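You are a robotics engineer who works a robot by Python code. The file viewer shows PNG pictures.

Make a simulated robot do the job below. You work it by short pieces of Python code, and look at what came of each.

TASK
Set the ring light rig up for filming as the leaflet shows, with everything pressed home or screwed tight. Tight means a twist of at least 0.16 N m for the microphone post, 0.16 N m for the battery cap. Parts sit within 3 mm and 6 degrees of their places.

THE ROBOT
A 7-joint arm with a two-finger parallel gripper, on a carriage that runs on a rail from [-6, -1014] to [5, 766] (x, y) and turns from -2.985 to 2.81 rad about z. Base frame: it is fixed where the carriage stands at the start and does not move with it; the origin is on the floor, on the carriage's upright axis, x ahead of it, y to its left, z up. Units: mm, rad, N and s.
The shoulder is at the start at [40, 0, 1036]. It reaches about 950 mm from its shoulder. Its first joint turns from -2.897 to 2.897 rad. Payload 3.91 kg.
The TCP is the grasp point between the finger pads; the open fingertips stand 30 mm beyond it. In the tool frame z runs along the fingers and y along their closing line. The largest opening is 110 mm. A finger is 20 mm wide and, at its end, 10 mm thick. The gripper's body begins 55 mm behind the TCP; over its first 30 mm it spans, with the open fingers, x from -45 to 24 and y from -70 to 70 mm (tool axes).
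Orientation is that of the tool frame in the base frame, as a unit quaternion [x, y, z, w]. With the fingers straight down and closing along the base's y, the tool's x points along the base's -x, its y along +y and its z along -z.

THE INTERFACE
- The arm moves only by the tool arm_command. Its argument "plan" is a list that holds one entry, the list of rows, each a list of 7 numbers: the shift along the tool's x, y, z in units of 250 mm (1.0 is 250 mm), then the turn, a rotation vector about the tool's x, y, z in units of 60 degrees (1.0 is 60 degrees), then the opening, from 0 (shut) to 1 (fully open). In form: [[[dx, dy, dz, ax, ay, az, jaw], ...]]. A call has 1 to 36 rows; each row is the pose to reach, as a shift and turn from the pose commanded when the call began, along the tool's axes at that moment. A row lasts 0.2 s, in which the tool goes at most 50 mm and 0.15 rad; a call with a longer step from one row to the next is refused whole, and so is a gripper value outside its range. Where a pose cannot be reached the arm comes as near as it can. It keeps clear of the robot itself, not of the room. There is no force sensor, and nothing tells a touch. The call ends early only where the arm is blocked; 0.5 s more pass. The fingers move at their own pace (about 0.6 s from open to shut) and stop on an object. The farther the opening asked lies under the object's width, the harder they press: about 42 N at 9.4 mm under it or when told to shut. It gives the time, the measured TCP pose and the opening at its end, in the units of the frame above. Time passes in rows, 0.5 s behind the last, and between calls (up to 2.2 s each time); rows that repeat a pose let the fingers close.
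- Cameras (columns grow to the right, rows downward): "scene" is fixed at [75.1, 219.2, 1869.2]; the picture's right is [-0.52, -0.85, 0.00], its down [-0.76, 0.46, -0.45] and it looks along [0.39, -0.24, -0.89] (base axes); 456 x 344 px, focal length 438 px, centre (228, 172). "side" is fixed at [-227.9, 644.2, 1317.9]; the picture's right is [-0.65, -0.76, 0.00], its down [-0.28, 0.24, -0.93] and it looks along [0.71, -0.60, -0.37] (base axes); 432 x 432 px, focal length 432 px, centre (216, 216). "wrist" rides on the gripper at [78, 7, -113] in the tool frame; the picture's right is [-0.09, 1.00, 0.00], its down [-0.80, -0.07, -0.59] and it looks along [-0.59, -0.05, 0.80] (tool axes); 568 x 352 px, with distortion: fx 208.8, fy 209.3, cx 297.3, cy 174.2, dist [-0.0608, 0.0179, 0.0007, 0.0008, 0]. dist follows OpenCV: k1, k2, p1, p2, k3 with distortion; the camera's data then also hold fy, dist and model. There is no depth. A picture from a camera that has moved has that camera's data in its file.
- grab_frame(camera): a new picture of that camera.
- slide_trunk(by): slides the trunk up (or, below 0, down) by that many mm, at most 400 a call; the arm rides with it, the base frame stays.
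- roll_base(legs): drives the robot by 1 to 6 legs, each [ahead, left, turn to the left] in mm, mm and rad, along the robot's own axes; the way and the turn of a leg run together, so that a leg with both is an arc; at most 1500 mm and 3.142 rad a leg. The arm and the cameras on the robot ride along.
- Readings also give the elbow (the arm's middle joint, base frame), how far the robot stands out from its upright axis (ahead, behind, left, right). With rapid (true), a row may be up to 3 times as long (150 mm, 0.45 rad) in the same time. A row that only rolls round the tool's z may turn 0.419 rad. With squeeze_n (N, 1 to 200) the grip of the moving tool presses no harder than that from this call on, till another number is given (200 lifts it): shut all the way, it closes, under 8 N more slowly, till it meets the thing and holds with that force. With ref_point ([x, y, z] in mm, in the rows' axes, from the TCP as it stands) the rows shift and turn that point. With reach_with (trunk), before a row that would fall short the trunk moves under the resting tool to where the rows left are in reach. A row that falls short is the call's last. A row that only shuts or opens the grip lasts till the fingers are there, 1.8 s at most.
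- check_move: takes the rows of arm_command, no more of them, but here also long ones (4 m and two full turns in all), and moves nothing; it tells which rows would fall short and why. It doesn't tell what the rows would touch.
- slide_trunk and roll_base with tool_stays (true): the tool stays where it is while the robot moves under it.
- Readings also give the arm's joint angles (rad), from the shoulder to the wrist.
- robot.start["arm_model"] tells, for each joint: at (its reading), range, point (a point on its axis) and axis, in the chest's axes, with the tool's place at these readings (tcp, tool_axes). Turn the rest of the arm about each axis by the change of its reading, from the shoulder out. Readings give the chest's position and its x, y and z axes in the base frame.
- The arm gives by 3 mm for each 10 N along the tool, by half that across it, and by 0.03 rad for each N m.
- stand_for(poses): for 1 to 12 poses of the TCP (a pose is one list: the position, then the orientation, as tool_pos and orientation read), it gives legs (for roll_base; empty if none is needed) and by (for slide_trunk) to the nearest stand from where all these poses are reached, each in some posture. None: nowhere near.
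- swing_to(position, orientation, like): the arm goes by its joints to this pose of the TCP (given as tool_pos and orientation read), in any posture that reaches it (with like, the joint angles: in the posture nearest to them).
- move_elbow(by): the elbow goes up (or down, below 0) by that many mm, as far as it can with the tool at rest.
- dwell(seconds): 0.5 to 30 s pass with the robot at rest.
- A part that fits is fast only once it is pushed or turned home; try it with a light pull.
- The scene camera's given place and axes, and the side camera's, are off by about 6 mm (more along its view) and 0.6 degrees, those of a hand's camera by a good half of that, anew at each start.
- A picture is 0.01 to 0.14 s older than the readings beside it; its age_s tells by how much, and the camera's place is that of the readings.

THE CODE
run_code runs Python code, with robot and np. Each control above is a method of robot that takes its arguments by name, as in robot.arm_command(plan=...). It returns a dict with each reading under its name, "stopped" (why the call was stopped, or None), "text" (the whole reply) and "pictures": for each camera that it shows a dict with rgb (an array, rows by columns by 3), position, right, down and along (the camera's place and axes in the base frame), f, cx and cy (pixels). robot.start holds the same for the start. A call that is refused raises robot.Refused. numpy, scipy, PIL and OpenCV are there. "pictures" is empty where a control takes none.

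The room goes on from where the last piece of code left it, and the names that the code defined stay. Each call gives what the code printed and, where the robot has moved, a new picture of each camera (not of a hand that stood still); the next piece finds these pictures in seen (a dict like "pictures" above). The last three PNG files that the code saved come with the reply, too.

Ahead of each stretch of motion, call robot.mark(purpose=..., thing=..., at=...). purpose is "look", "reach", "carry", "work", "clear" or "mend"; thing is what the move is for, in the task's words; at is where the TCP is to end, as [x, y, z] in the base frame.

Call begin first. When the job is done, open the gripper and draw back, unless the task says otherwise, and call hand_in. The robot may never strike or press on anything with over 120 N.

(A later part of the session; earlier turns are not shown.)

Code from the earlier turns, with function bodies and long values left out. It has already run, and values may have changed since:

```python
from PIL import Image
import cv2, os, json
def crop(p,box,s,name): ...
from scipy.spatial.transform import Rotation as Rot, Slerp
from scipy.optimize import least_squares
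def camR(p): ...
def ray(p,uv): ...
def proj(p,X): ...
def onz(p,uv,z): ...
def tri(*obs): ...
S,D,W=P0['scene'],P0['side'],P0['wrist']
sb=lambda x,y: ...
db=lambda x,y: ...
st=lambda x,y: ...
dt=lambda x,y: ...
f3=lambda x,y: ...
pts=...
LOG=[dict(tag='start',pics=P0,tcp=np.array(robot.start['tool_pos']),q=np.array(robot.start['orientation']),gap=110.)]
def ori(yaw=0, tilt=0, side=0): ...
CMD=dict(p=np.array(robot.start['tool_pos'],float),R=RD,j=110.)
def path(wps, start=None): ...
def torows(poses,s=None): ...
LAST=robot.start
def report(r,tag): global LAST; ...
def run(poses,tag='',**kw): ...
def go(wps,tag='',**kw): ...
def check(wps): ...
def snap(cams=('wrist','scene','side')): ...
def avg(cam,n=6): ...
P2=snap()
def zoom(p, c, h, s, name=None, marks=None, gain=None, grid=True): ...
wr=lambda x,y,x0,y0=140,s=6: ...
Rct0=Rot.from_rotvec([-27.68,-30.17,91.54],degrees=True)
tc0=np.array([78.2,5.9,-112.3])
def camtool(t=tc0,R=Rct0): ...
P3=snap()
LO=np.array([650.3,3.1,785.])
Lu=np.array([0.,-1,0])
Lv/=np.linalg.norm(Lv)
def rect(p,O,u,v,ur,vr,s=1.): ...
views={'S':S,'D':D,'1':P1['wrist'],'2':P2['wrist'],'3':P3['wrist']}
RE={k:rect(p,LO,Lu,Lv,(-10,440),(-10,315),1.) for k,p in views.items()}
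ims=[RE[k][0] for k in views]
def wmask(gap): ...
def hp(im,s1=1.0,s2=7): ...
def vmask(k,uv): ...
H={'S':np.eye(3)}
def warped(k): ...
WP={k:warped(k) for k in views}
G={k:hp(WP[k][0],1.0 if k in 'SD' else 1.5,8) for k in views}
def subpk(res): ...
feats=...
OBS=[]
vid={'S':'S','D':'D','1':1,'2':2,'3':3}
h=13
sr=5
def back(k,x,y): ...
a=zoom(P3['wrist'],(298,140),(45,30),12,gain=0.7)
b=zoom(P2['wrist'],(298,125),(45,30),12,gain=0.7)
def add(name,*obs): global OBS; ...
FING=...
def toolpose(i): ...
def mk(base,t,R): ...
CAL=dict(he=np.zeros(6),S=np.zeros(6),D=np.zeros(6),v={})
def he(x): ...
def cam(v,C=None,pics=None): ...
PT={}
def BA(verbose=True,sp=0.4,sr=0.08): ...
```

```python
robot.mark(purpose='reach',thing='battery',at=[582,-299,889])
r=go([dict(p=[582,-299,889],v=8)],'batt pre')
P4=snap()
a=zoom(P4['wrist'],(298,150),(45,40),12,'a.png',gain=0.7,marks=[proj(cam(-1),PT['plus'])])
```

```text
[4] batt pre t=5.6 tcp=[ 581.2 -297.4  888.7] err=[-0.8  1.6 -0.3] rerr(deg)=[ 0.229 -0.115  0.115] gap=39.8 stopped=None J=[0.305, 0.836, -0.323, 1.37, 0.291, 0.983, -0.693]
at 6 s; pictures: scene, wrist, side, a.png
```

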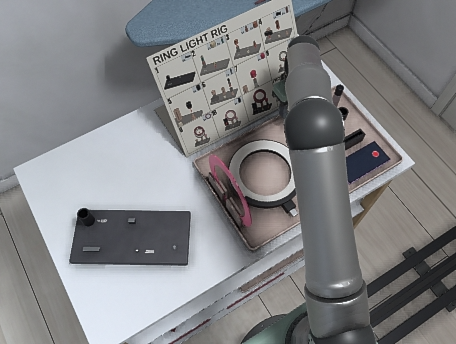

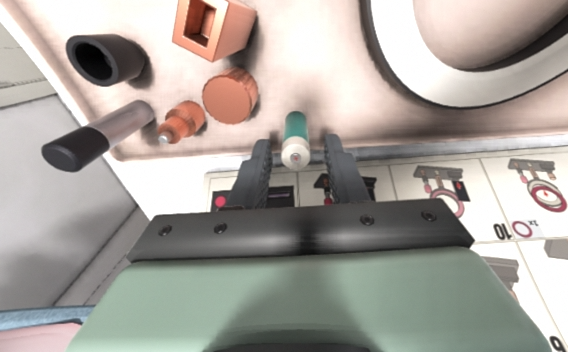

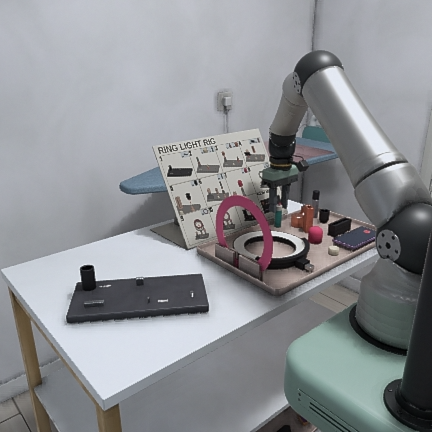

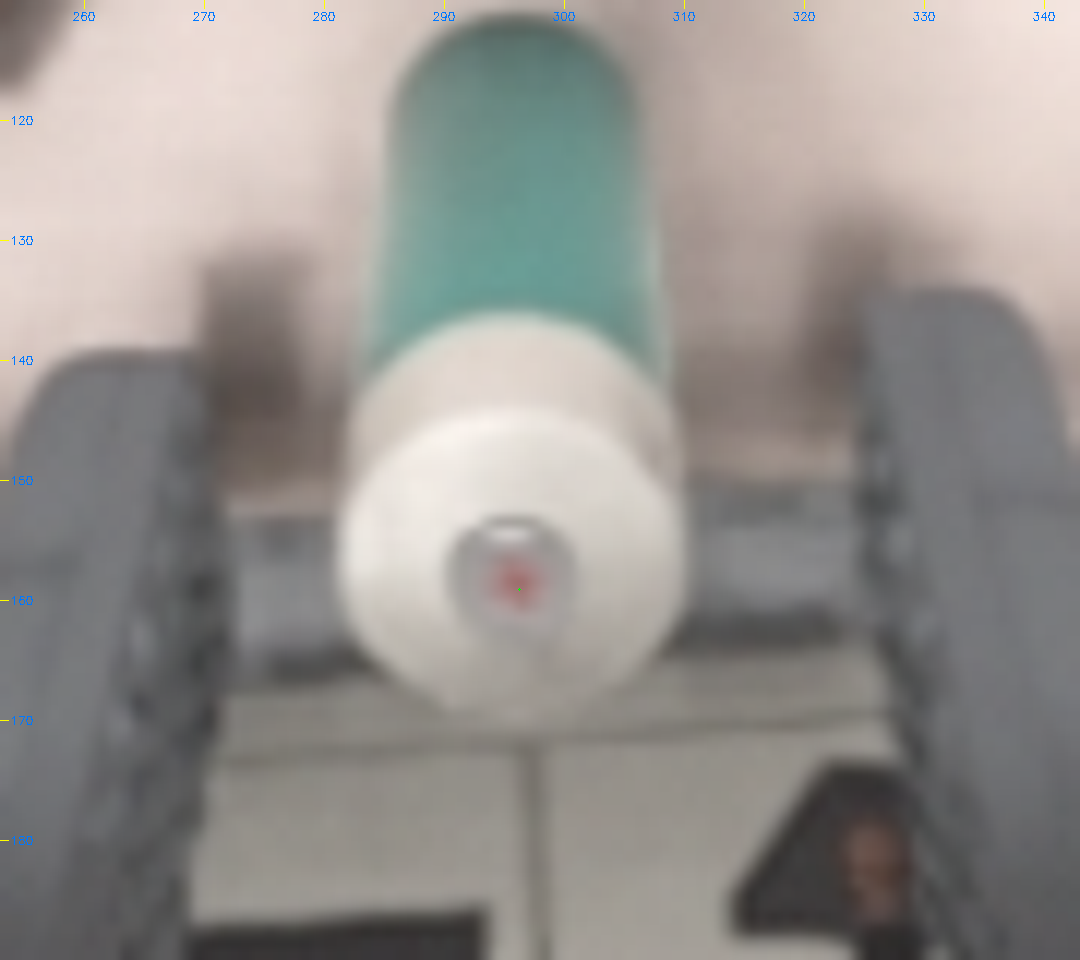

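```python
add('plus',(4,(296.2,158.6),.25)); add('La',(4,(297.1,171.8))); add('Lb',(4,(293.6,185.5)))
robot.mark(purpose='reach',thing='battery',at=[582,-299,889])
r=run([(CMD['p'],CMD['R'],0)],'batt grip')
P5=snap()
from scipy.ndimage import map_coordinates, gaussian_filter
def circ(c,r,a0=0,a1=360,n=48,R=None):
    a=np.radians(np.linspace(a0,a1,n));p=np.c_[np.cos(a),np.sin(a),0*a]*r
    return np.array(c,float)+(p if R is None else R.apply(p))
def line(a,b,n=12): return np.linspace(np.array(a,float),np.array(b,float),n)
def camang(p,c): d=p['position']-np.array(c);return np.degrees(np.arctan2(d[1],d[0]))
def sil(p,c,r,z0,z1,n=12,sides=(1,-1)):
    d=p['position'][:2]-np.array(c[:2]);a=np.arctan2(d[1],d[0]);b=np.arccos(r/np.linalg.norm(d))
    return [line([c[0]+r*np.cos(a+s*b),c[1]+r*np.sin(a+s*b),z0],[c[0]+r*np.cos(a+s*b),c[1]+r*np.sin(a+s*b),z1],n) for s in sides]
def fitedges(model,x0,cams,search=(3,2,1.5),prior=None,gam=1.0,minmag=3,show=None,zs=8,verbose=True,masks=None):
    # model(x,cam,k)-> list of 3D polylines
    x=np.array(x0,float);x0=x.copy()
    imgs=[gaussian_filter(255*(c['rgb']/255.)**gam,(0.5,0.5,0)) for c in cams]
    def pr(x,k): return [proj(cams[k],l) for l in model(x,cams[k],k)]
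    for sr in search:
        data=[]
        for k,c in enumerate(cams):
            ls=pr(x,k);uv=np.vstack(ls);t=np.vstack([np.gradient(l,axis=0) for l in ls]);t/=np.linalg.norm(t,axis=1)[:,None]+1e-9;nn=np.c_[t[:,1],-t[:,0]]
            ss=np.arange(-sr-0.5,sr+0.51,0.1);Q=uv[:,None]+ss[None,:,None]*nn[:,None]-0.5
            pf=np.stack([map_coordinates(imgs[k][...,ch],[Q[...,1],Q[...,0]],order=3,mode='nearest') for ch in range(3)],-1)
            gm=np.linalg.norm(pf[:,10:]-pf[:,:-10],axis=2)/np.sqrt(3);sc=ss[5:-5];j=gm.argmax(1);mag=gm.max(1)
            ok=(j>0)&(j<len(sc)-1)&(mag>minmag)&(uv[:,0]>2)&(uv[:,1]>2)&(uv[:,0]<c['rgb'].shape[1]-2)&(uv[:,1]<c['rgb'].shape[0]-2)
            if masks and masks[k] is not None: ok&=masks[k][np.clip(uv[:,1].astype(int),0,c['rgb'].shape[0]-1),np.clip(uv[:,0].astype(int),0,c['rgb'].shape[1]-1)]>0
            data.append((uv+sc[j][:,None]*nn,nn,ok))
        def res(x):
            r=[(((np.vstack(pr(x,k))-e)*nn).sum(1))[ok]/0.3 for k,(e,nn,ok) in enumerate(data)]
            if prior is not None: r.append((x-x0)/np.array(prior))
            return np.concatenate(r)
        s=least_squares(res,x,loss='cauchy',f_scale=1.2);x=s.x
    sd=np.sqrt(np.diag(np.linalg.pinv(s.jac.T@s.jac)))
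    if verbose: print('fit',x,'sd',sd,'n',[int(d[2].sum()) for d in data],'med px',round(float(np.median(abs(s.fun))*0.3),2))
    if show:
        t=[]
        for k,c in enumerate(cams):
            uv=np.vstack(pr(x,k));lo,hi=uv.min(0),uv.max(0);hh=int(max(hi-lo)/2+6);z=max(2,int(640/(2*hh)))
            t.append(cv2.resize(zoom(c,(lo+hi)/2,hh,z,marks=[uv,data[k][0][data[k][2]]],gain=min(gam,0.8)),(640,640),interpolation=cv2.INTER_LINEAR))
        if len(t)>2:
            t+=[t[0]*0]*(len(t)%2);t=[np.vstack([np.hstack(t[i:i+2]) for i in range(0,len(t),2)])]
        Image.fromarray(np.hstack(t)).save(show)
    return x
def mbatt(x,c,k):
    a=camang(c,[x[0],x[1],0])
    return [circ([x[0],x[1],x[2]],x[3],a+110,a+250,14),circ([x[0],x[1],x[4]],x[3],a-70,a+70,14)]+sil(c,x,x[3],x[4]+3,x[2]-14)
xb=fitedges(mbatt,[582,-299,872.5,10.5,803],[cam(2),cam(3),cam(4)],show='a.png')
zoom(P5['wrist'],(298,150),(45,40),10,'b.png',gain=0.7)
def mfil(x,c,k):
    R=Rot.from_euler('z',x[4],degrees=True)*Rot.from_euler('x',90+x[5],degrees=True)
    return [circ(x[:3],x[3],-20,200,40,R),circ(x[:3],x[6],-20,200,40,R)]
print(tri((cam('S'),st(240,500)),(cam('D'),dt(325,105))))
```

```text
[5] batt grip t=6.2 tcp=[ 581.4 -297.3  888.9] err=[-0.6  1.7 -0.1] rerr(deg)=[ 0.229 -0.115  0.115] gap=20.1 stopped=None J=[0.305, 0.836, -0.323, 1.368, 0.291, 0.984, -0.693]
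fit [ 581.791 -299.006  872.678   10.242  805.885] sd [0.255 0.056 0.488 0.075 0.639] n [51, 50, 51] med px 0.22
(array([441.614, -18.847, 997.573]), [1.09, 1.06])
at 6 s; pictures: scene, wrist, side, a.png, b.png
```

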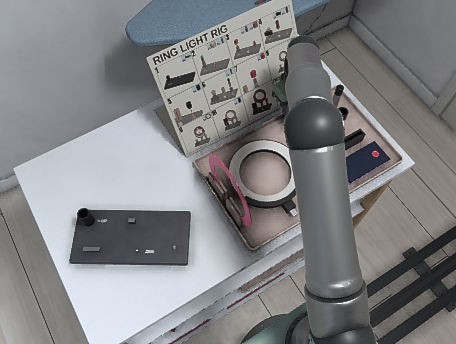

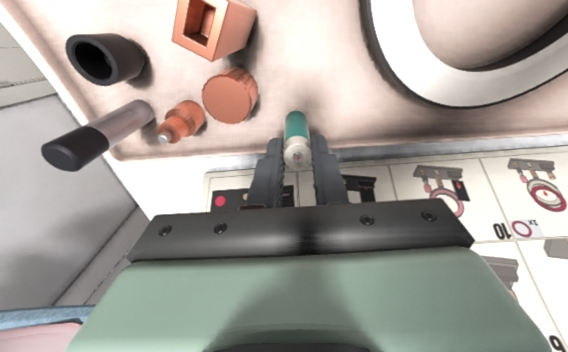

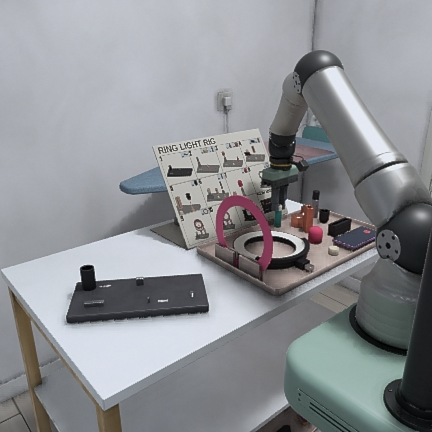

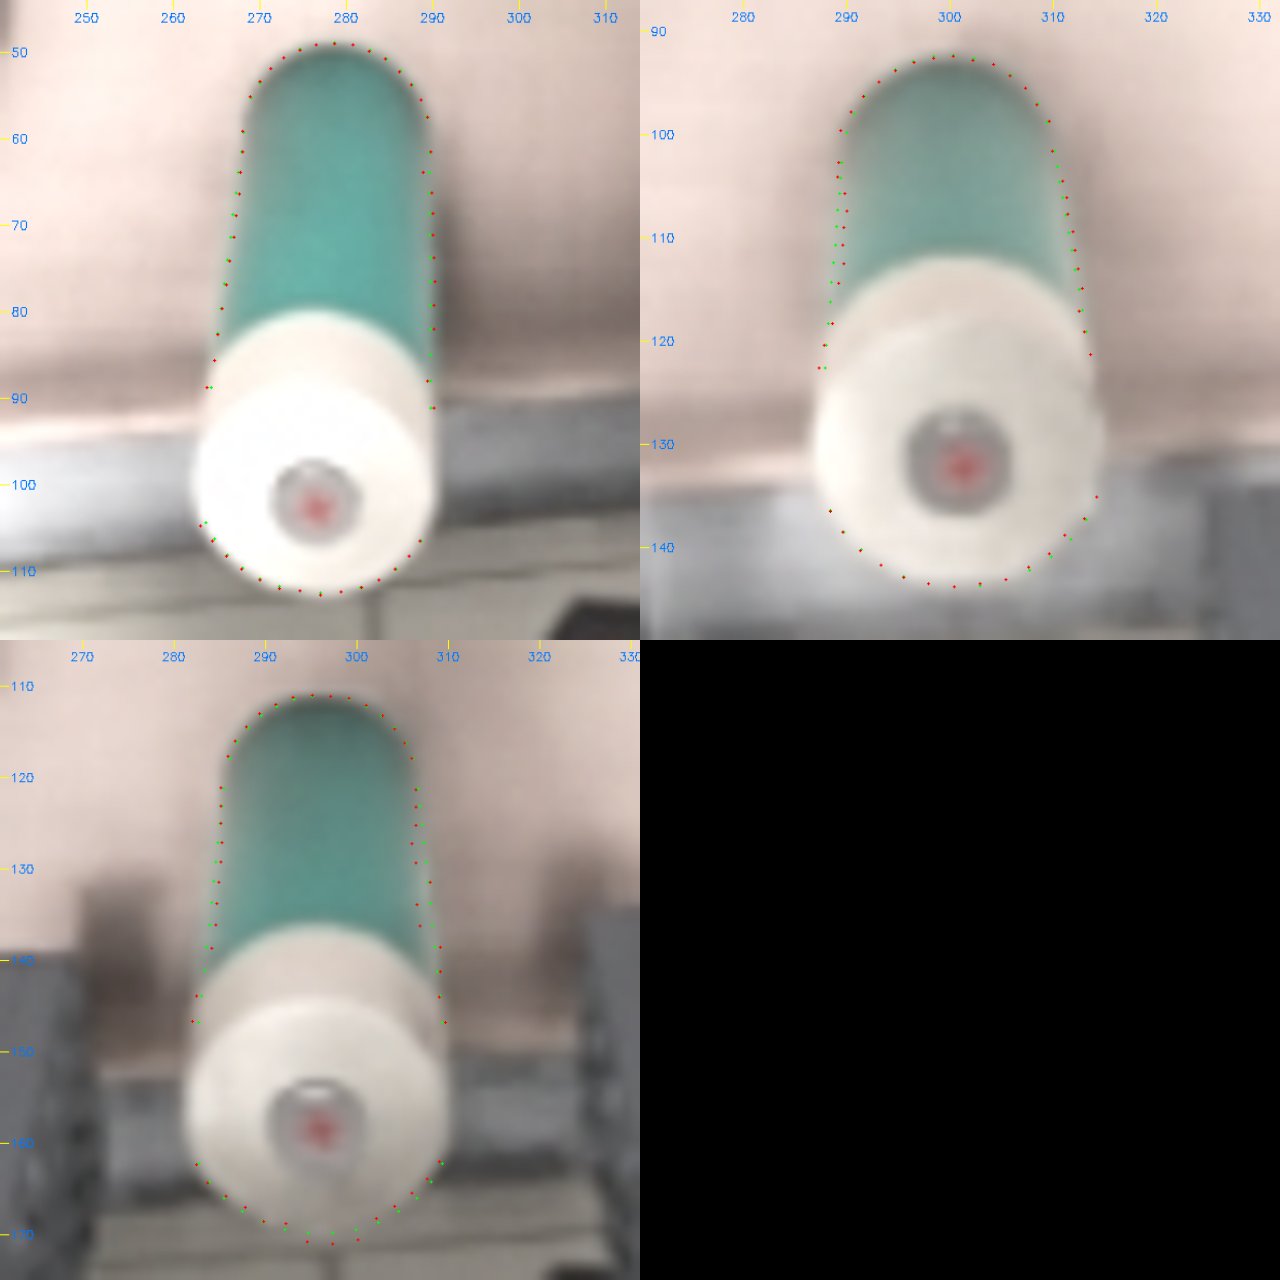

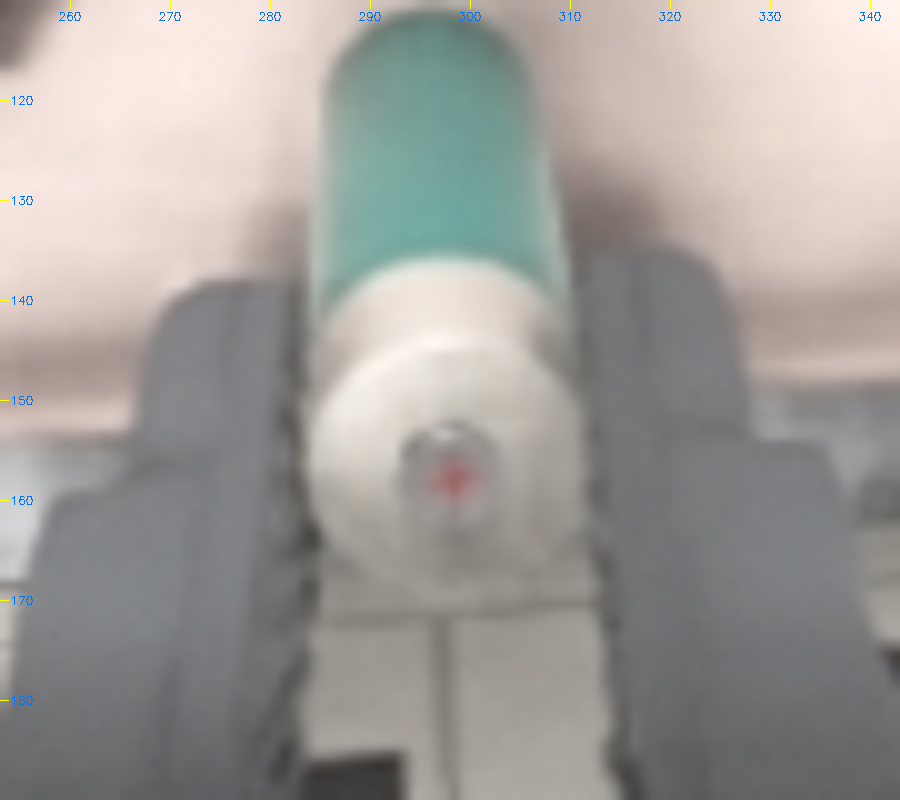

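```python
robot.mark(purpose='carry',thing='battery',at=[597,311,905])
r=go([dict(p=[582,-299,1000],v=35,b=50),dict(p=[590,-150,1115],b=70),dict(p=[592,110,1115],b=70),dict(p=[592,255,1020])],'batt way')
P6=snap()
zoom(P6['wrist'],(284,110),(180,110),4,'a.png',gain=0.6)
```

```text
[6] batt way t=10.1 tcp=[ 592.5  253.3 1020.1] err=[ 0.5 -1.7  0.1] rerr(deg)=[ 0.    -0.115  0.115] gap=20.0 stopped=None J=[-0.576, 0.654, -0.239, 1.293, 0.157, 1.211, 0.328]
at 10 s; pictures: scene, wrist, side, a.png
```

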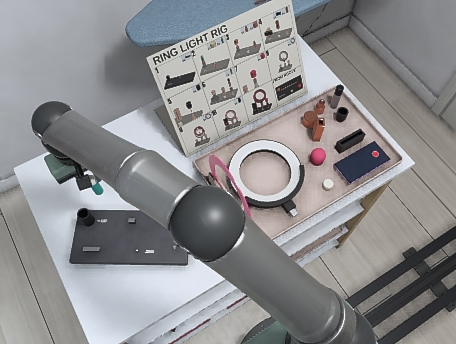

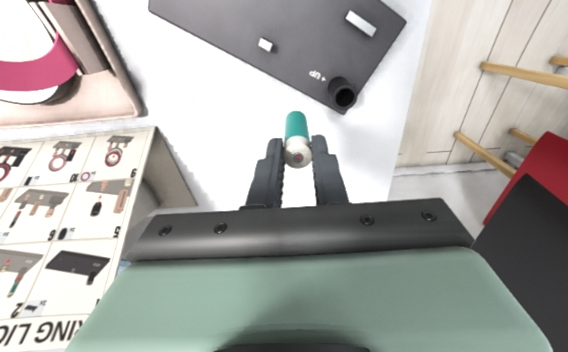

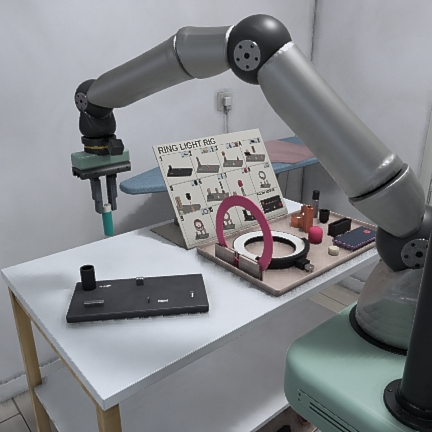

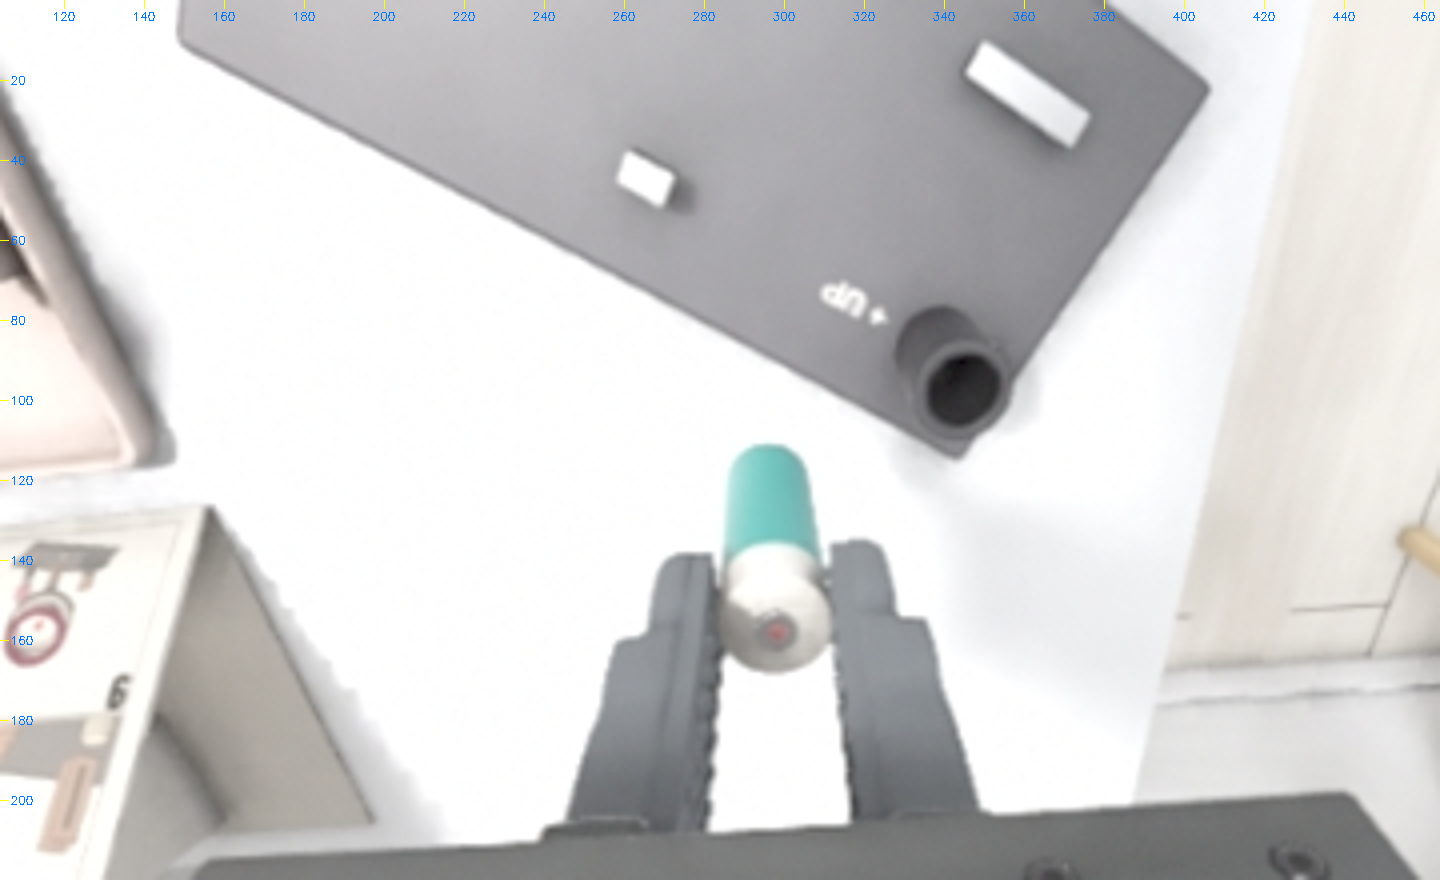

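```python
z4=lambda x,y:(104+x/4,y/4)
add('tube top',(6,z4(963,390),.3)); add('tab',(6,z4(646,178),.3)); add('rail',(6,z4(1027,93),.3)); add('plate FL',(6,z4(1210,88),.5)); add('plate BR',(6,z4(178,42),.7))
BA()
```

```text
he [ 0.285  0.534  1.654  0.041  0.047 -0.176] sd [0.486 0.406 0.574 0.126 0.154 0.087]
S [-0.805  0.919  0.484 -0.049  0.129 -0.259] D [-4.136 -2.721  3.049 -0.125 -0.391 -0.125] plane [688.459  -0.532  58.122] fin [-0.491  0.661 -0.45 ]
{'S': 0.38, 'D': 0.34, 0: 0.16, 1: 0.16, 2: 0.58, 3: 0.45, 4: 0.25, 6: 0.26, 'plane': 0.08, 'fing': 0.75, 'prior': 0.48}
0 [ 0.041  0.054  0.018  0.008 -0.009  0.007]
1 [-0.096  0.159 -0.144  0.032  0.015 -0.005]
2 [-0.406  0.149 -0.436 -0.069  0.026  0.014]
3 [ 0.167 -0.297  0.299 -0.003 -0.018  0.019]
4 [ 0.111  0.     0.065  0.007 -0.003  0.007]
6 [ 0.176 -0.067  0.142 -0.01  -0.013  0.014]
cup top [ 510.701 -434.451  845.058] [2.105 2.662 2.783]
knob top [ 356.627 -269.093  823.035] [1.643 2.178 2.613]
pin [458.532 242.294 829.212] [1.735 1.19  2.206]
plate BR [482.721  78.86  815.964] [0.911 1.131 1.592]
plate FL [521.645 395.031 818.132] [0.915 0.978 1.754]
plate FR [366.43  152.905 819.358] [1.6   1.377 2.28 ]
plus [ 581.662 -298.925  873.967] [0.831 0.287 1.359]
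pole top [ 498.756 -338.817  883.876] [1.989 2.383 2.516]
rail [519.298 335.584 828.488] [0.761 0.761 1.738]
reddot [ 362.512 -437.702  819.639] [1.097 0.99  1.864]
stud [418.921 158.263 828.495] [1.663 1.317 2.228]
tab [531.843 219.036 835.673] [0.734 0.691 1.785]
tray FL [313.627  -0.54  816.596] [1.495 1.591 2.383]
tube top [594.237 311.681 870.184] [0.934 0.698 1.908]
at 10 s; pictures: none, as the robot has not moved
```

```python
robot.mark(purpose='carry',thing='battery',at=[594,312,970])
r=go([dict(p=[594,312.5,985],v=30,b=12),dict(p=[594,312.5,970],v=12)],'tube hover')
P7=snap()
zoom(P7['wrist'],(296,125),(50,50),10,'a.png',gain=0.6,marks=[proj(cam(-1),circ(PT['tube top'],11.5))])
zoom(P7['side'],(90,260),(40,50),10,'b.png',gain=0.7)
```

```text
[7] tube hover t=11.4 tcp=[593.2 312.9 969.2] err=[-0.8  0.4 -0.8] rerr(deg)=[ 0.115 -0.115  0.115] gap=20.0 stopped=None J=[-0.635, 0.773, -0.215, 1.22, 0.166, 1.162, 0.414]
at 11 s; pictures: scene, wrist, side, a.png, b.png
```

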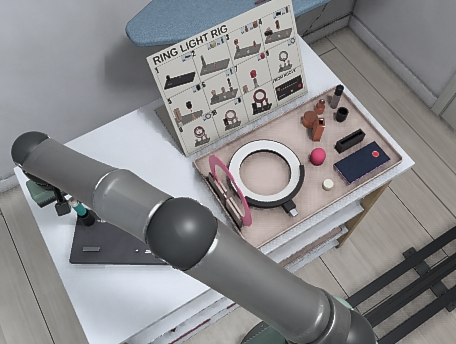

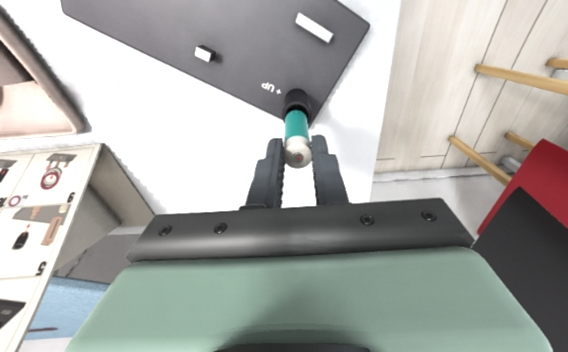

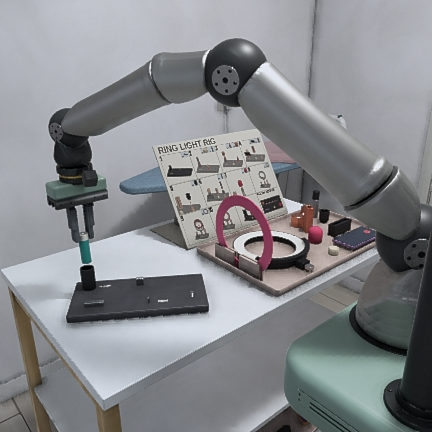

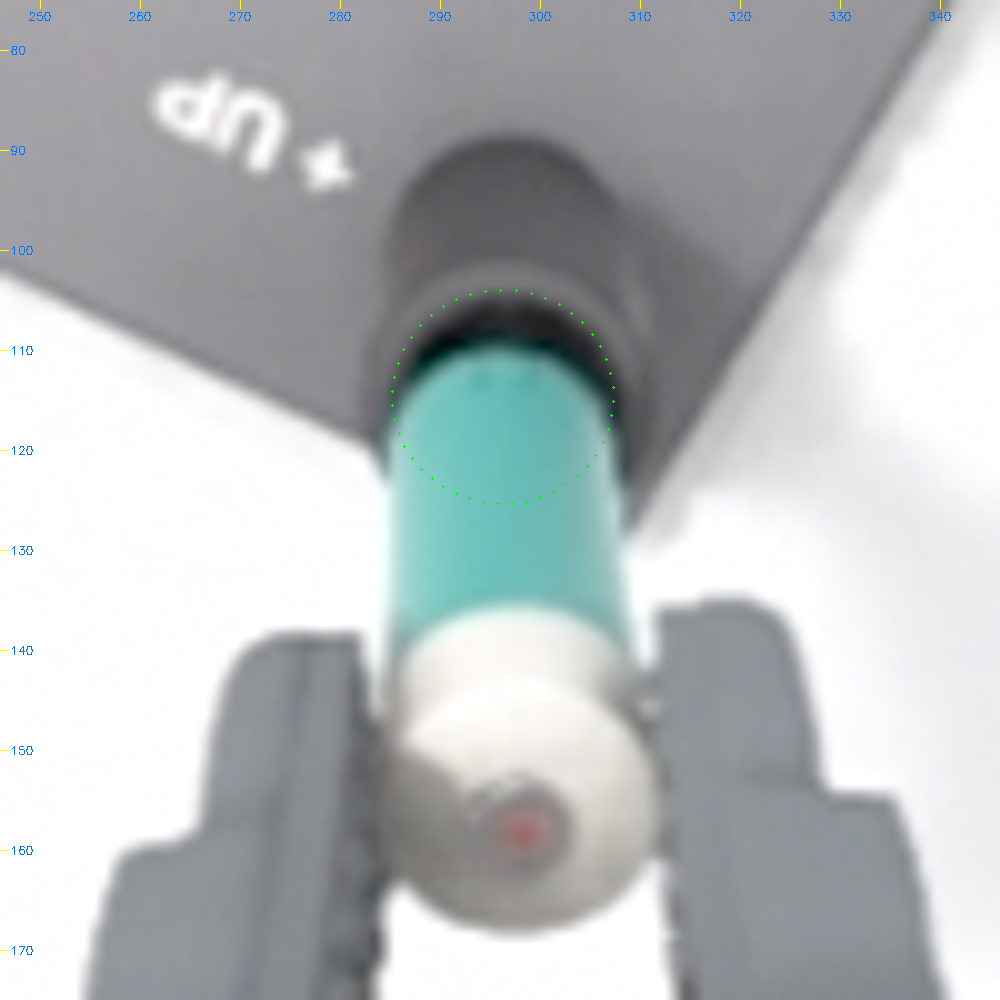

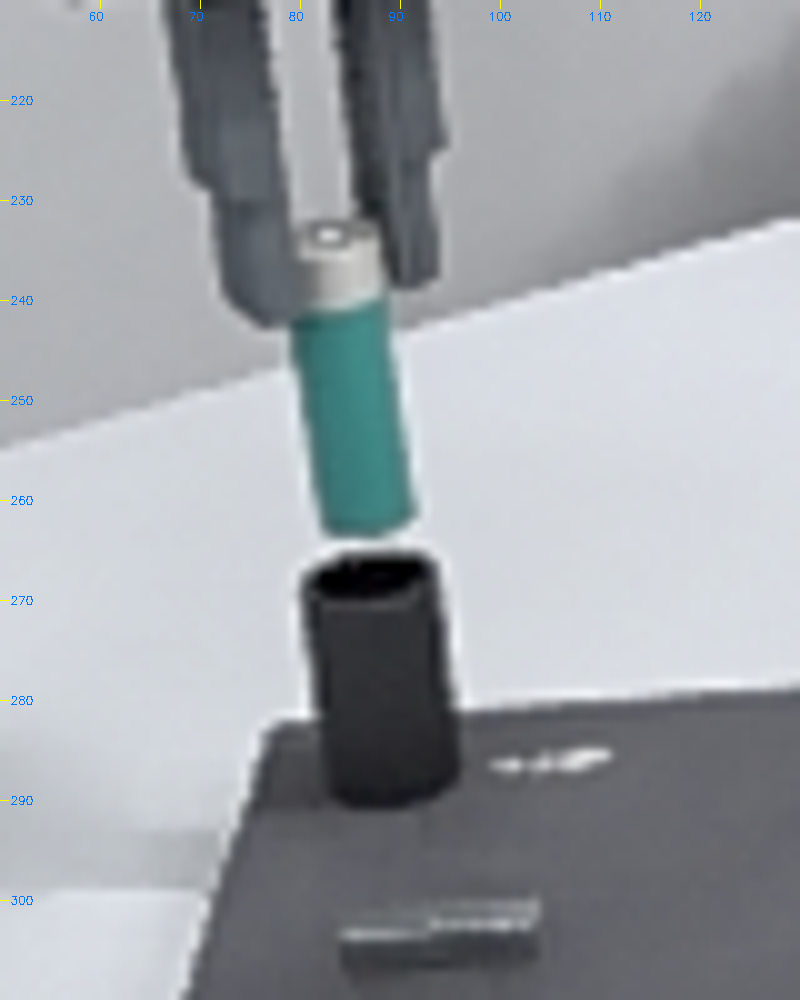

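```python
def rectpts(c,yaw,l,w,n=6,m=0.15):
    R=Rot.from_euler('z',yaw,degrees=True);cs=[np.array(c)+R.apply([a*w/2,b*l/2,0]) for a,b in((-1,-1),(-1,1),(1,1),(1,-1))]
    return [line(cs[i]+(cs[(i+1)%4]-cs[i])*m,cs[i]+(cs[(i+1)%4]-cs[i])*(1-m),n) for i in range(4)]
def centre(v,model,x0,**k):
    c=cam(v);x=fitedges(model,x0,[c],verbose=False,**k);return x,c
for v in(6,7):
    for nm,l,w in(('tab',18,12),('rail',48,13)):
        z=PT[nm][2];x,c=centre(v,lambda x,c,k:rectpts([x[0],x[1],z],x[2],x[3],x[4]),[*PT[nm][:2],-31,l,w])
        print(v,nm,x);add(nm,(v,proj(c,[x[0],x[1],z]),.2))
add('+',(6,z4(879,316),.3),(7,(278.6,91.7),.25))
BA(False);print({k:PT[k] for k in('tab','rail','+','tube top')},CAL['he'],CAL['v'][6],CAL['v'][7])
def mtube(x,c,k):
    a=camang(c,[x[0],x[1],0])
    if k==0: return [circ(x[:3],x[3],0,350,30),circ([x[0],x[1],x[5]],x[4],a-80,a+80,14),circ(x[:3],x[4],a+100,a+260,14)]
    if k==1: return [circ(x[:3],x[3],a-50,a+50,14),circ([x[0],x[1],x[5]],x[4],a-80,a+80,14),circ(x[:3],x[4],a-40,a+40,10)]
    return [circ(x[:3],x[4],a+110,a+250,8),circ([x[0],x[1],x[5]],x[4],a-70,a+70,8)]+sil(c,x,x[4],x[5]+5,x[2]-5,6)
xt=fitedges(mtube,[594.2,311.7,870,11.3,14.5,818],[cam(6),cam(7),cam('D'),cam('S')],gam=0.6,show='a.png')
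def tcam(v):
    return mk(LOG[v]['pics']['wrist'],*he(CAL['he']))
def tool(v=-1):
    if v<0:v+=len(LOG)
    cam(v);p,R=LOG[v]['tp'];d=CAL['v'].get(v,np.zeros(6));return p+d[:3],Rot.from_rotvec(d[3:],degrees=True)*R
def mbh(x,c,k):
    a=camang(c,[x[0],x[1],0])
    return [circ([x[0],x[1],85],x[2],a-80,a+80,20)]
print(fitedges(mbh,[0,0,10.3],[tcam(6),tcam(7)]), onz(tcam(7),(298.4,158.3),15))
print(tool(7)[0],tool(7)[1].as_quat())
```

```text
6 tab [532.053 218.843 -31.38   15.441   9.472]
6 rail [530.759 353.461 -30.195  -1.395   9.616]
7 tab [532.718 218.618 -31.044  15.303   9.492]
7 rail [500.545 304.353 -28.058   5.464   9.171]
{'tab': array([532.903, 216.132, 826.556]), 'rail': array([507.228, 313.601, 942.957]), '+': array([585.531, 291.143, 804.559]), 'tube top': array([592.207, 309.477, 873.057])} [ 0.633  1.013  1.728  0.188 -0.05  -0.116] [-0.685 -1.29  -0.105  0.017 -0.114  0.606] [ 0.116  2.211  0.093 -0.089  0.104 -0.15 ]
fit [593.545 309.941 870.32   10.99   15.222 822.021] sd [0.166 0.113 0.502 0.101 0.119 0.412] n [57, 14, 28, 23] med px 0.22
fit [-0.443 -1.829 10.259] sd [0.438 0.177 0.323] n [20, 20] med px 0.4
[-0.443 -1.829 10.259] [-0.14  0.54 15.  ]
[594.01  315.004 969.796] [-0.  1.  0. -0.]
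at 11 s; pictures: a.png
```

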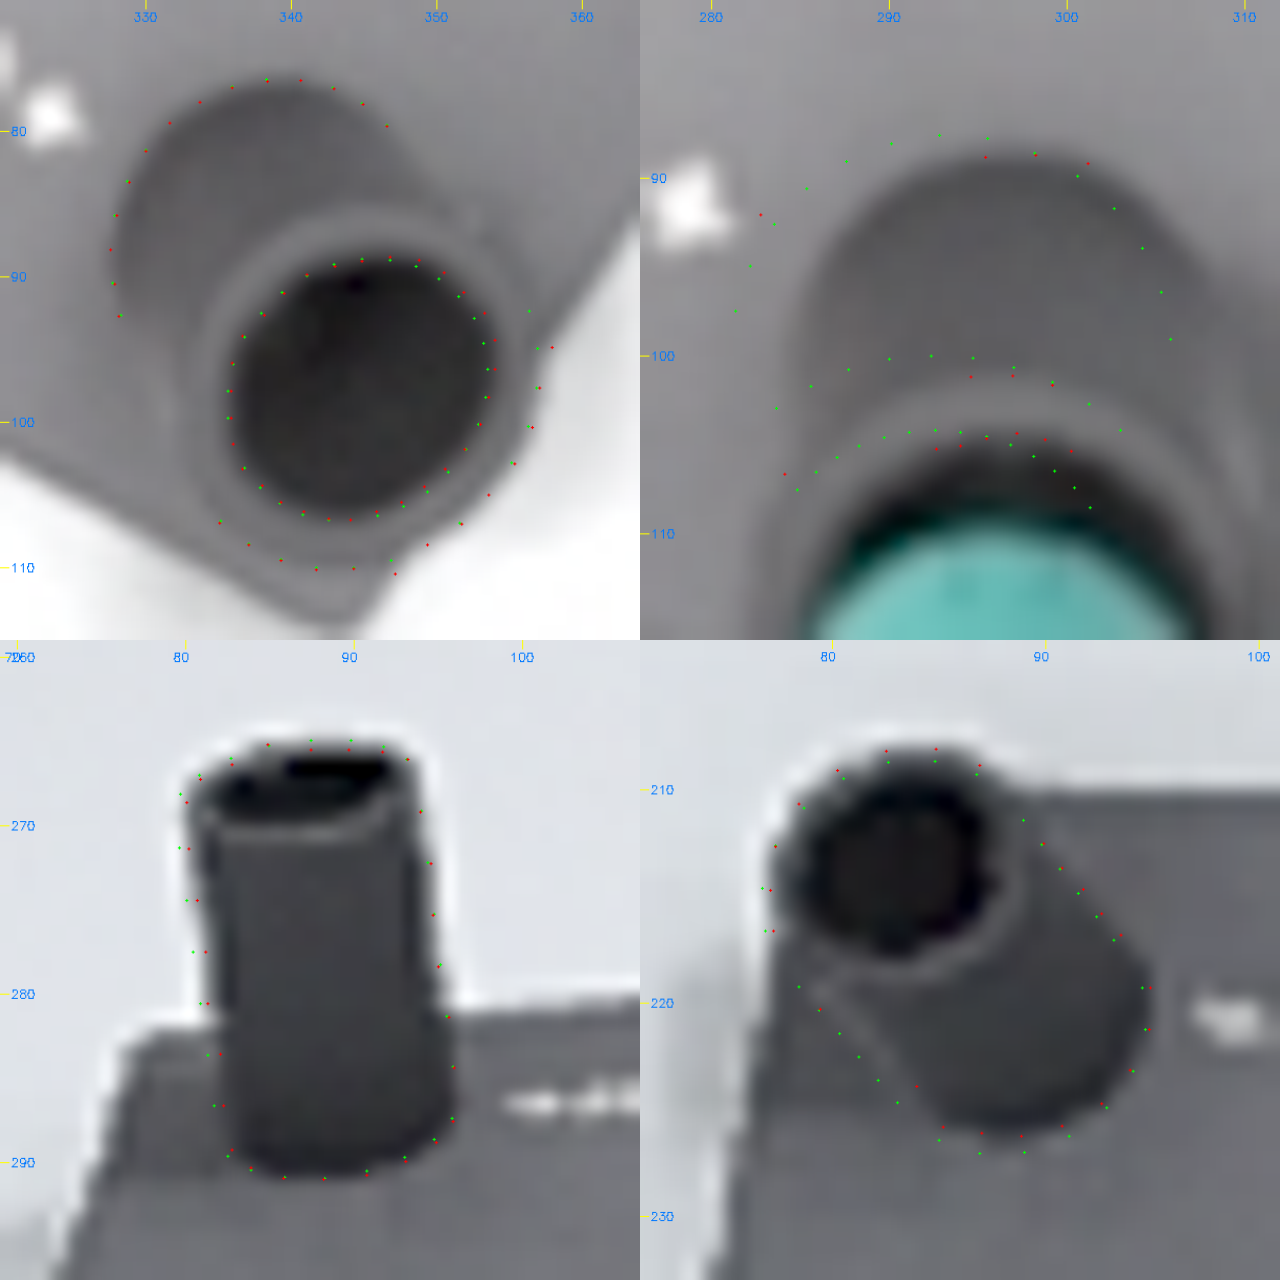

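```python
for v in(6,7): CAL['v'][v]=np.zeros(6)
CAL['he']=np.array([0.285,0.534,1.654,0.041,0.047,-0.176])
for v in(6,7):
    for nm,l,w,p in(('rail',42,9.5,[519.3,335.6,828.5]),):
        z=p[2];x,c=centre(v,lambda x,c,k:rectpts([x[0],x[1],z],x[2],x[3],x[4]),[*p[:2],-31,l,w],prior=[2,2,2,4,2],search=(3,3,2,1.5),show='b.png')
        print(v,nm,x);add(nm,(v,proj(c,[x[0],x[1],z]),.2))
BA(False);print({k:PT[k] for k in('tab','rail','+','tube top')},CAL['he'],CAL['v'][6],CAL['v'][7])
xt=fitedges(mtube,[594.2,311.7,870,11.,14.5,818],[cam(6),cam(7),cam('D'),cam('S')],gam=0.6,show='a.png')
print(fitedges(mbh,[0,0,10.3],[tcam(6),tcam(7)],show='c.png'), onz(tcam(7),(298.4,158.3),15))
print(tool(7)[0],tool(7)[1].as_quat())
```

```text
6 rail [519.669 336.201 -32.203  39.494   9.6  ]
7 rail [520.525 336.039 -31.811  39.41    9.158]
{'tab': array([532.41 , 218.784, 835.791]), 'rail': array([520.286, 336.09 , 828.421]), '+': array([581.862, 291.168, 819.941]), 'tube top': array([594.563, 311.638, 870.26 ])} [ 0.31   0.569  1.723  0.044  0.029 -0.155] [ 0.384 -0.096  0.153 -0.014 -0.037  0.014] [-0.228  0.025 -0.041  0.004  0.019 -0.005]
fit [595.608 312.138 867.695  11.274  15.211 818.919] sd [0.151 0.085 0.403 0.084 0.107 0.331] n [57, 37, 28, 26] med px 0.16
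fit [-0.691 -1.245 10.34 ] sd [0.424 0.157 0.289] n [20, 20] med px 0.35
[-0.691 -1.245 10.34 ] [-0.218  0.471 15.   ]
[593.666 312.818 969.662] [-0.001  1.     0.001  0.001]
at 11 s; pictures: b.png, a.png, c.png
```

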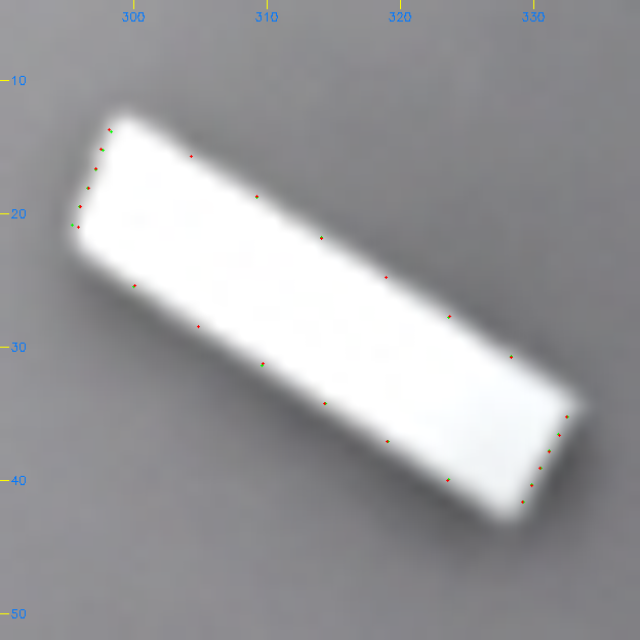

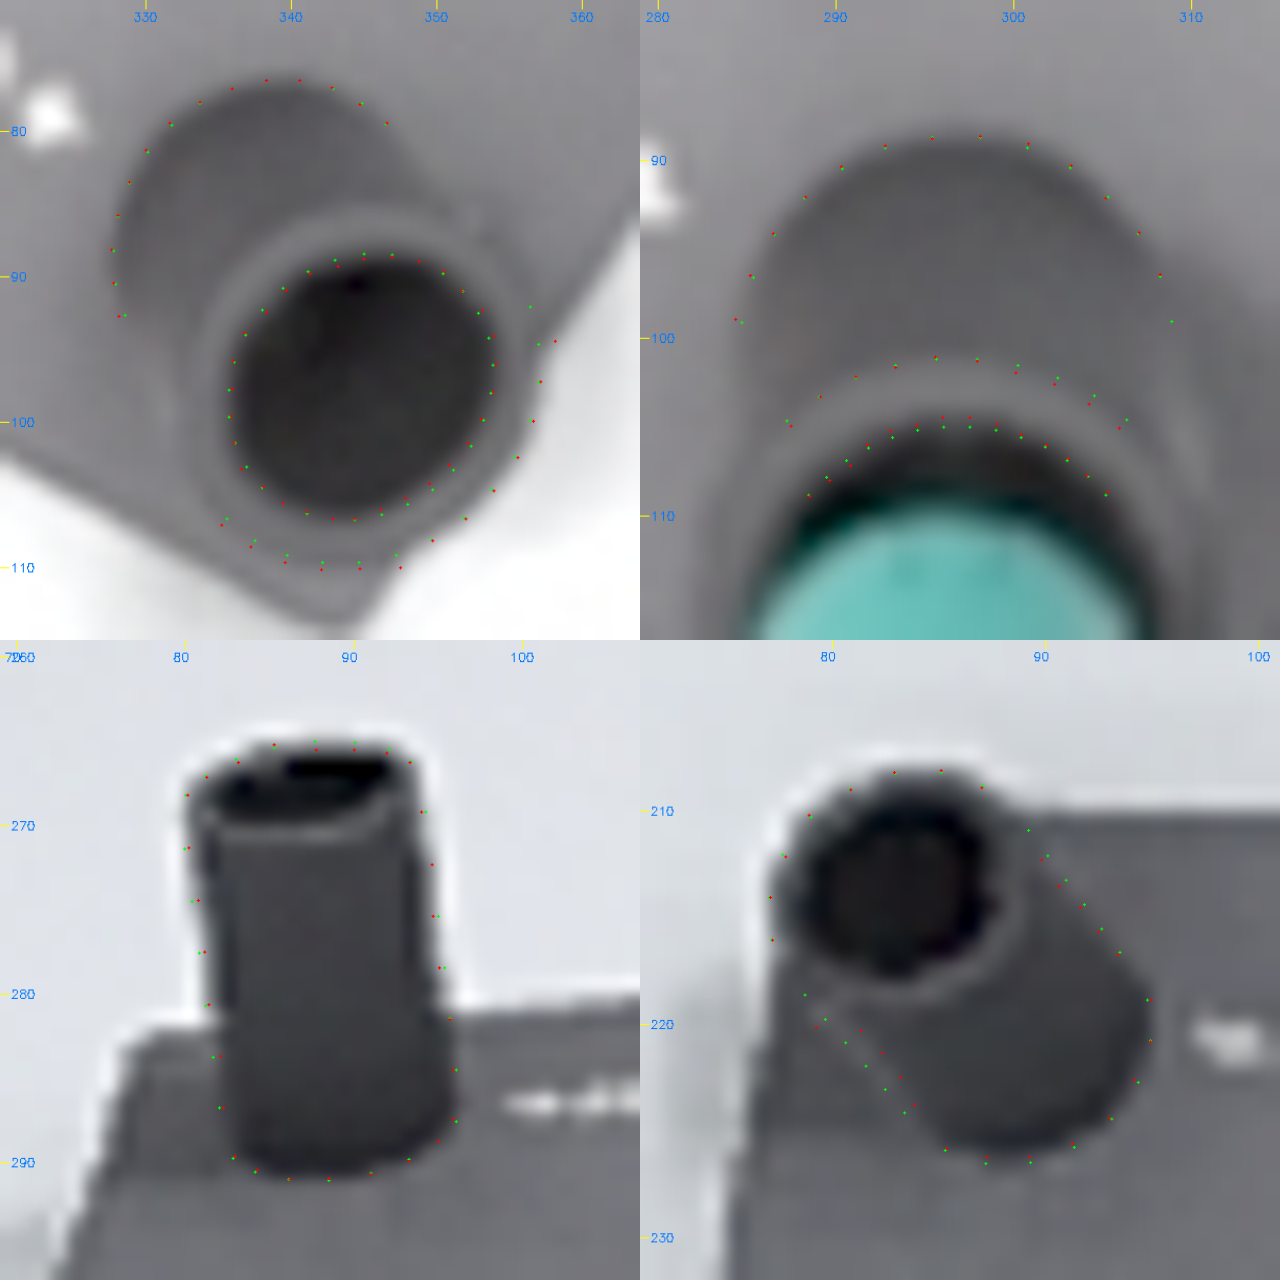

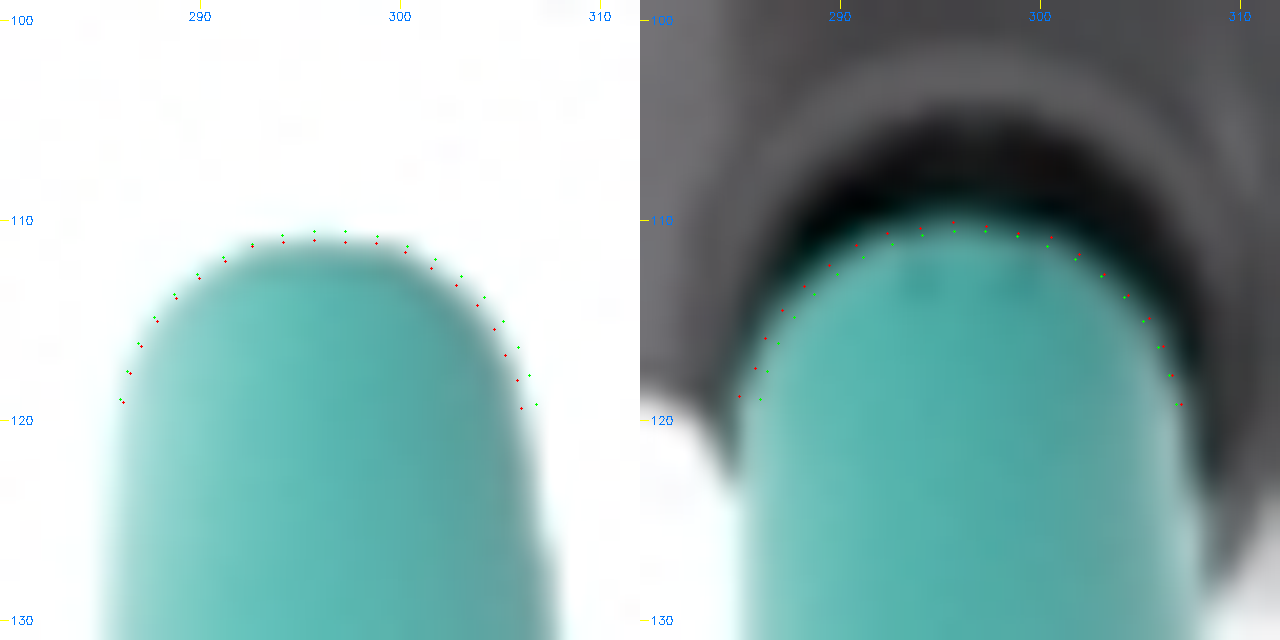

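```python
def align(axis_tool,R0,to=(0,0,-1)):
    a=R0.apply(np.array(axis_tool,float)/np.linalg.norm(axis_tool));b=np.array(to,float);c=np.cross(a,b);n=np.linalg.norm(c)
    return (Rot.from_rotvec(c/n*np.arcsin(n)) if n>1e-9 else Rot.identity())*R0
def tcpfor(pt_tool,target,R): return np.array(target,float)-R.apply(pt_tool)
def where(pt,v=-1): p,R=tool(v);return p+R.apply(pt)
bb=np.array([-0.7,-1.25,85]);Rb=align([-0.47,-1.72,70],ori())
TUBE=np.array([595.3,312.0,868.5])
robot.mark(purpose='carry',thing='battery',at=list(tcpfor(bb,[*TUBE[:2],819],Rb)))
r=go([dict(p=tcpfor(bb,TUBE+[0.2,0,2.5],Rb),R=Rb,v=5)],'tube mouth')
P8=snap();print(where(bb))
zoom(P8['wrist'],(296,115),(30,30),14,'a.png',gain=0.6,marks=[proj(cam(-1),circ(TUBE,11.3))])
```

```text
[8] tube mouth t=12.3 tcp=[595.7 312.1 955.7] err=[ 0.329  0.938 -0.308] rerr(deg)=[-0.147 -0.155 -0.001] gap=20.0 stopped=None J=[-0.62, 0.787, -0.202, 1.232, 0.183, 1.133, 0.398]
[596.194 312.69  870.908]
at 12 s; pictures: scene, wrist, side, a.png
```

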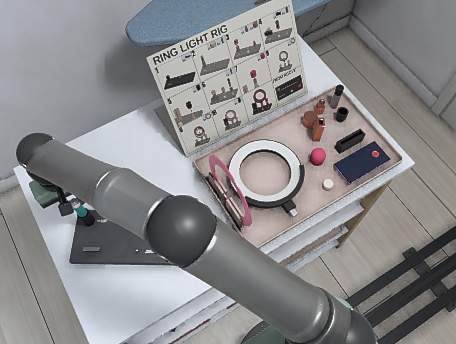

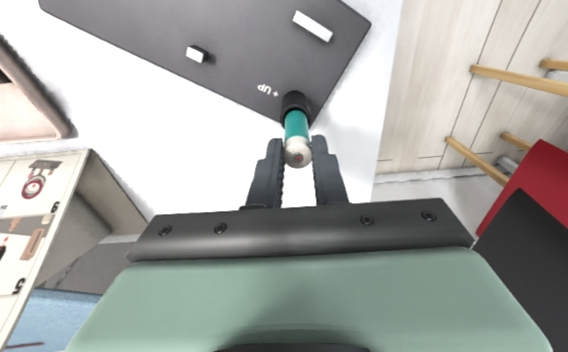

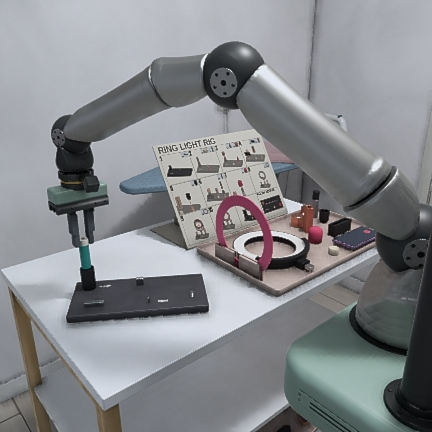

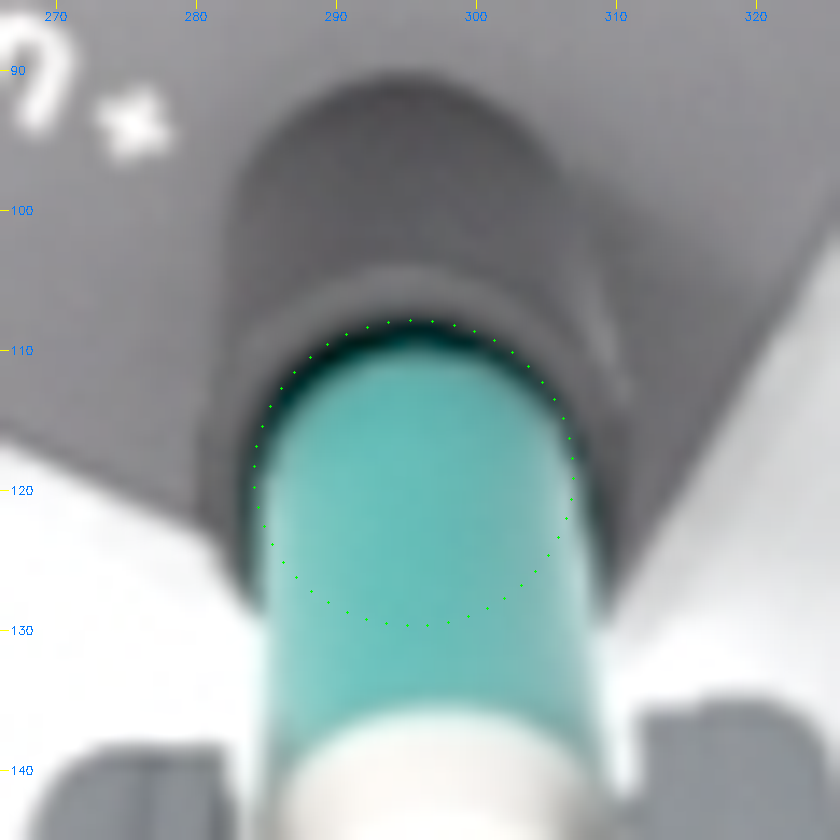

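```python
def rel(dx=0,dy=0,dz=0): return CMD['p']+[dx,dy,dz]
def lag(): return np.array(LAST['tool_pos'])-CMD['p']
r=go([dict(p=rel(-0.7,-0.6,-1),v=3),dict(p=rel(-0.7,-0.6,-10),v=4)],'batt in 1')
if lag()[2]<1.5:
    r=go([dict(p=rel(0,0,-39),v=10)],'batt in 2')
P9=snap();print(where(bb))
zoom(P9['wrist'],(296,135),(40,40),10,'a.png',gain=0.6,marks=[proj(cam(-1),circ(TUBE,11.3))])
zoom(P9['side'],(90,260),(40,40),10,'b.png',gain=0.7)
```

```text
[9] batt in 1 t=13.4 tcp=[594.2 311.3 944.6] err=[-0.471  0.738 -1.408] rerr(deg)=[-0.147 -0.041 -0.   ] gap=20.0 stopped=None J=[-0.62, 0.794, -0.201, 1.248, 0.185, 1.108, 0.394]
[10] batt in 2 t=14.6 tcp=[595.3 311.5 906.6] err=[ 0.629  0.938 -0.408] rerr(deg)=[-0.147 -0.041 -0.   ] gap=20.0 stopped=None J=[-0.616, 0.841, -0.19, 1.276, 0.19, 1.033, 0.389]
[595.004 311.946 821.184]
at 15 s; pictures: scene, wrist, side, a.png, b.png
```

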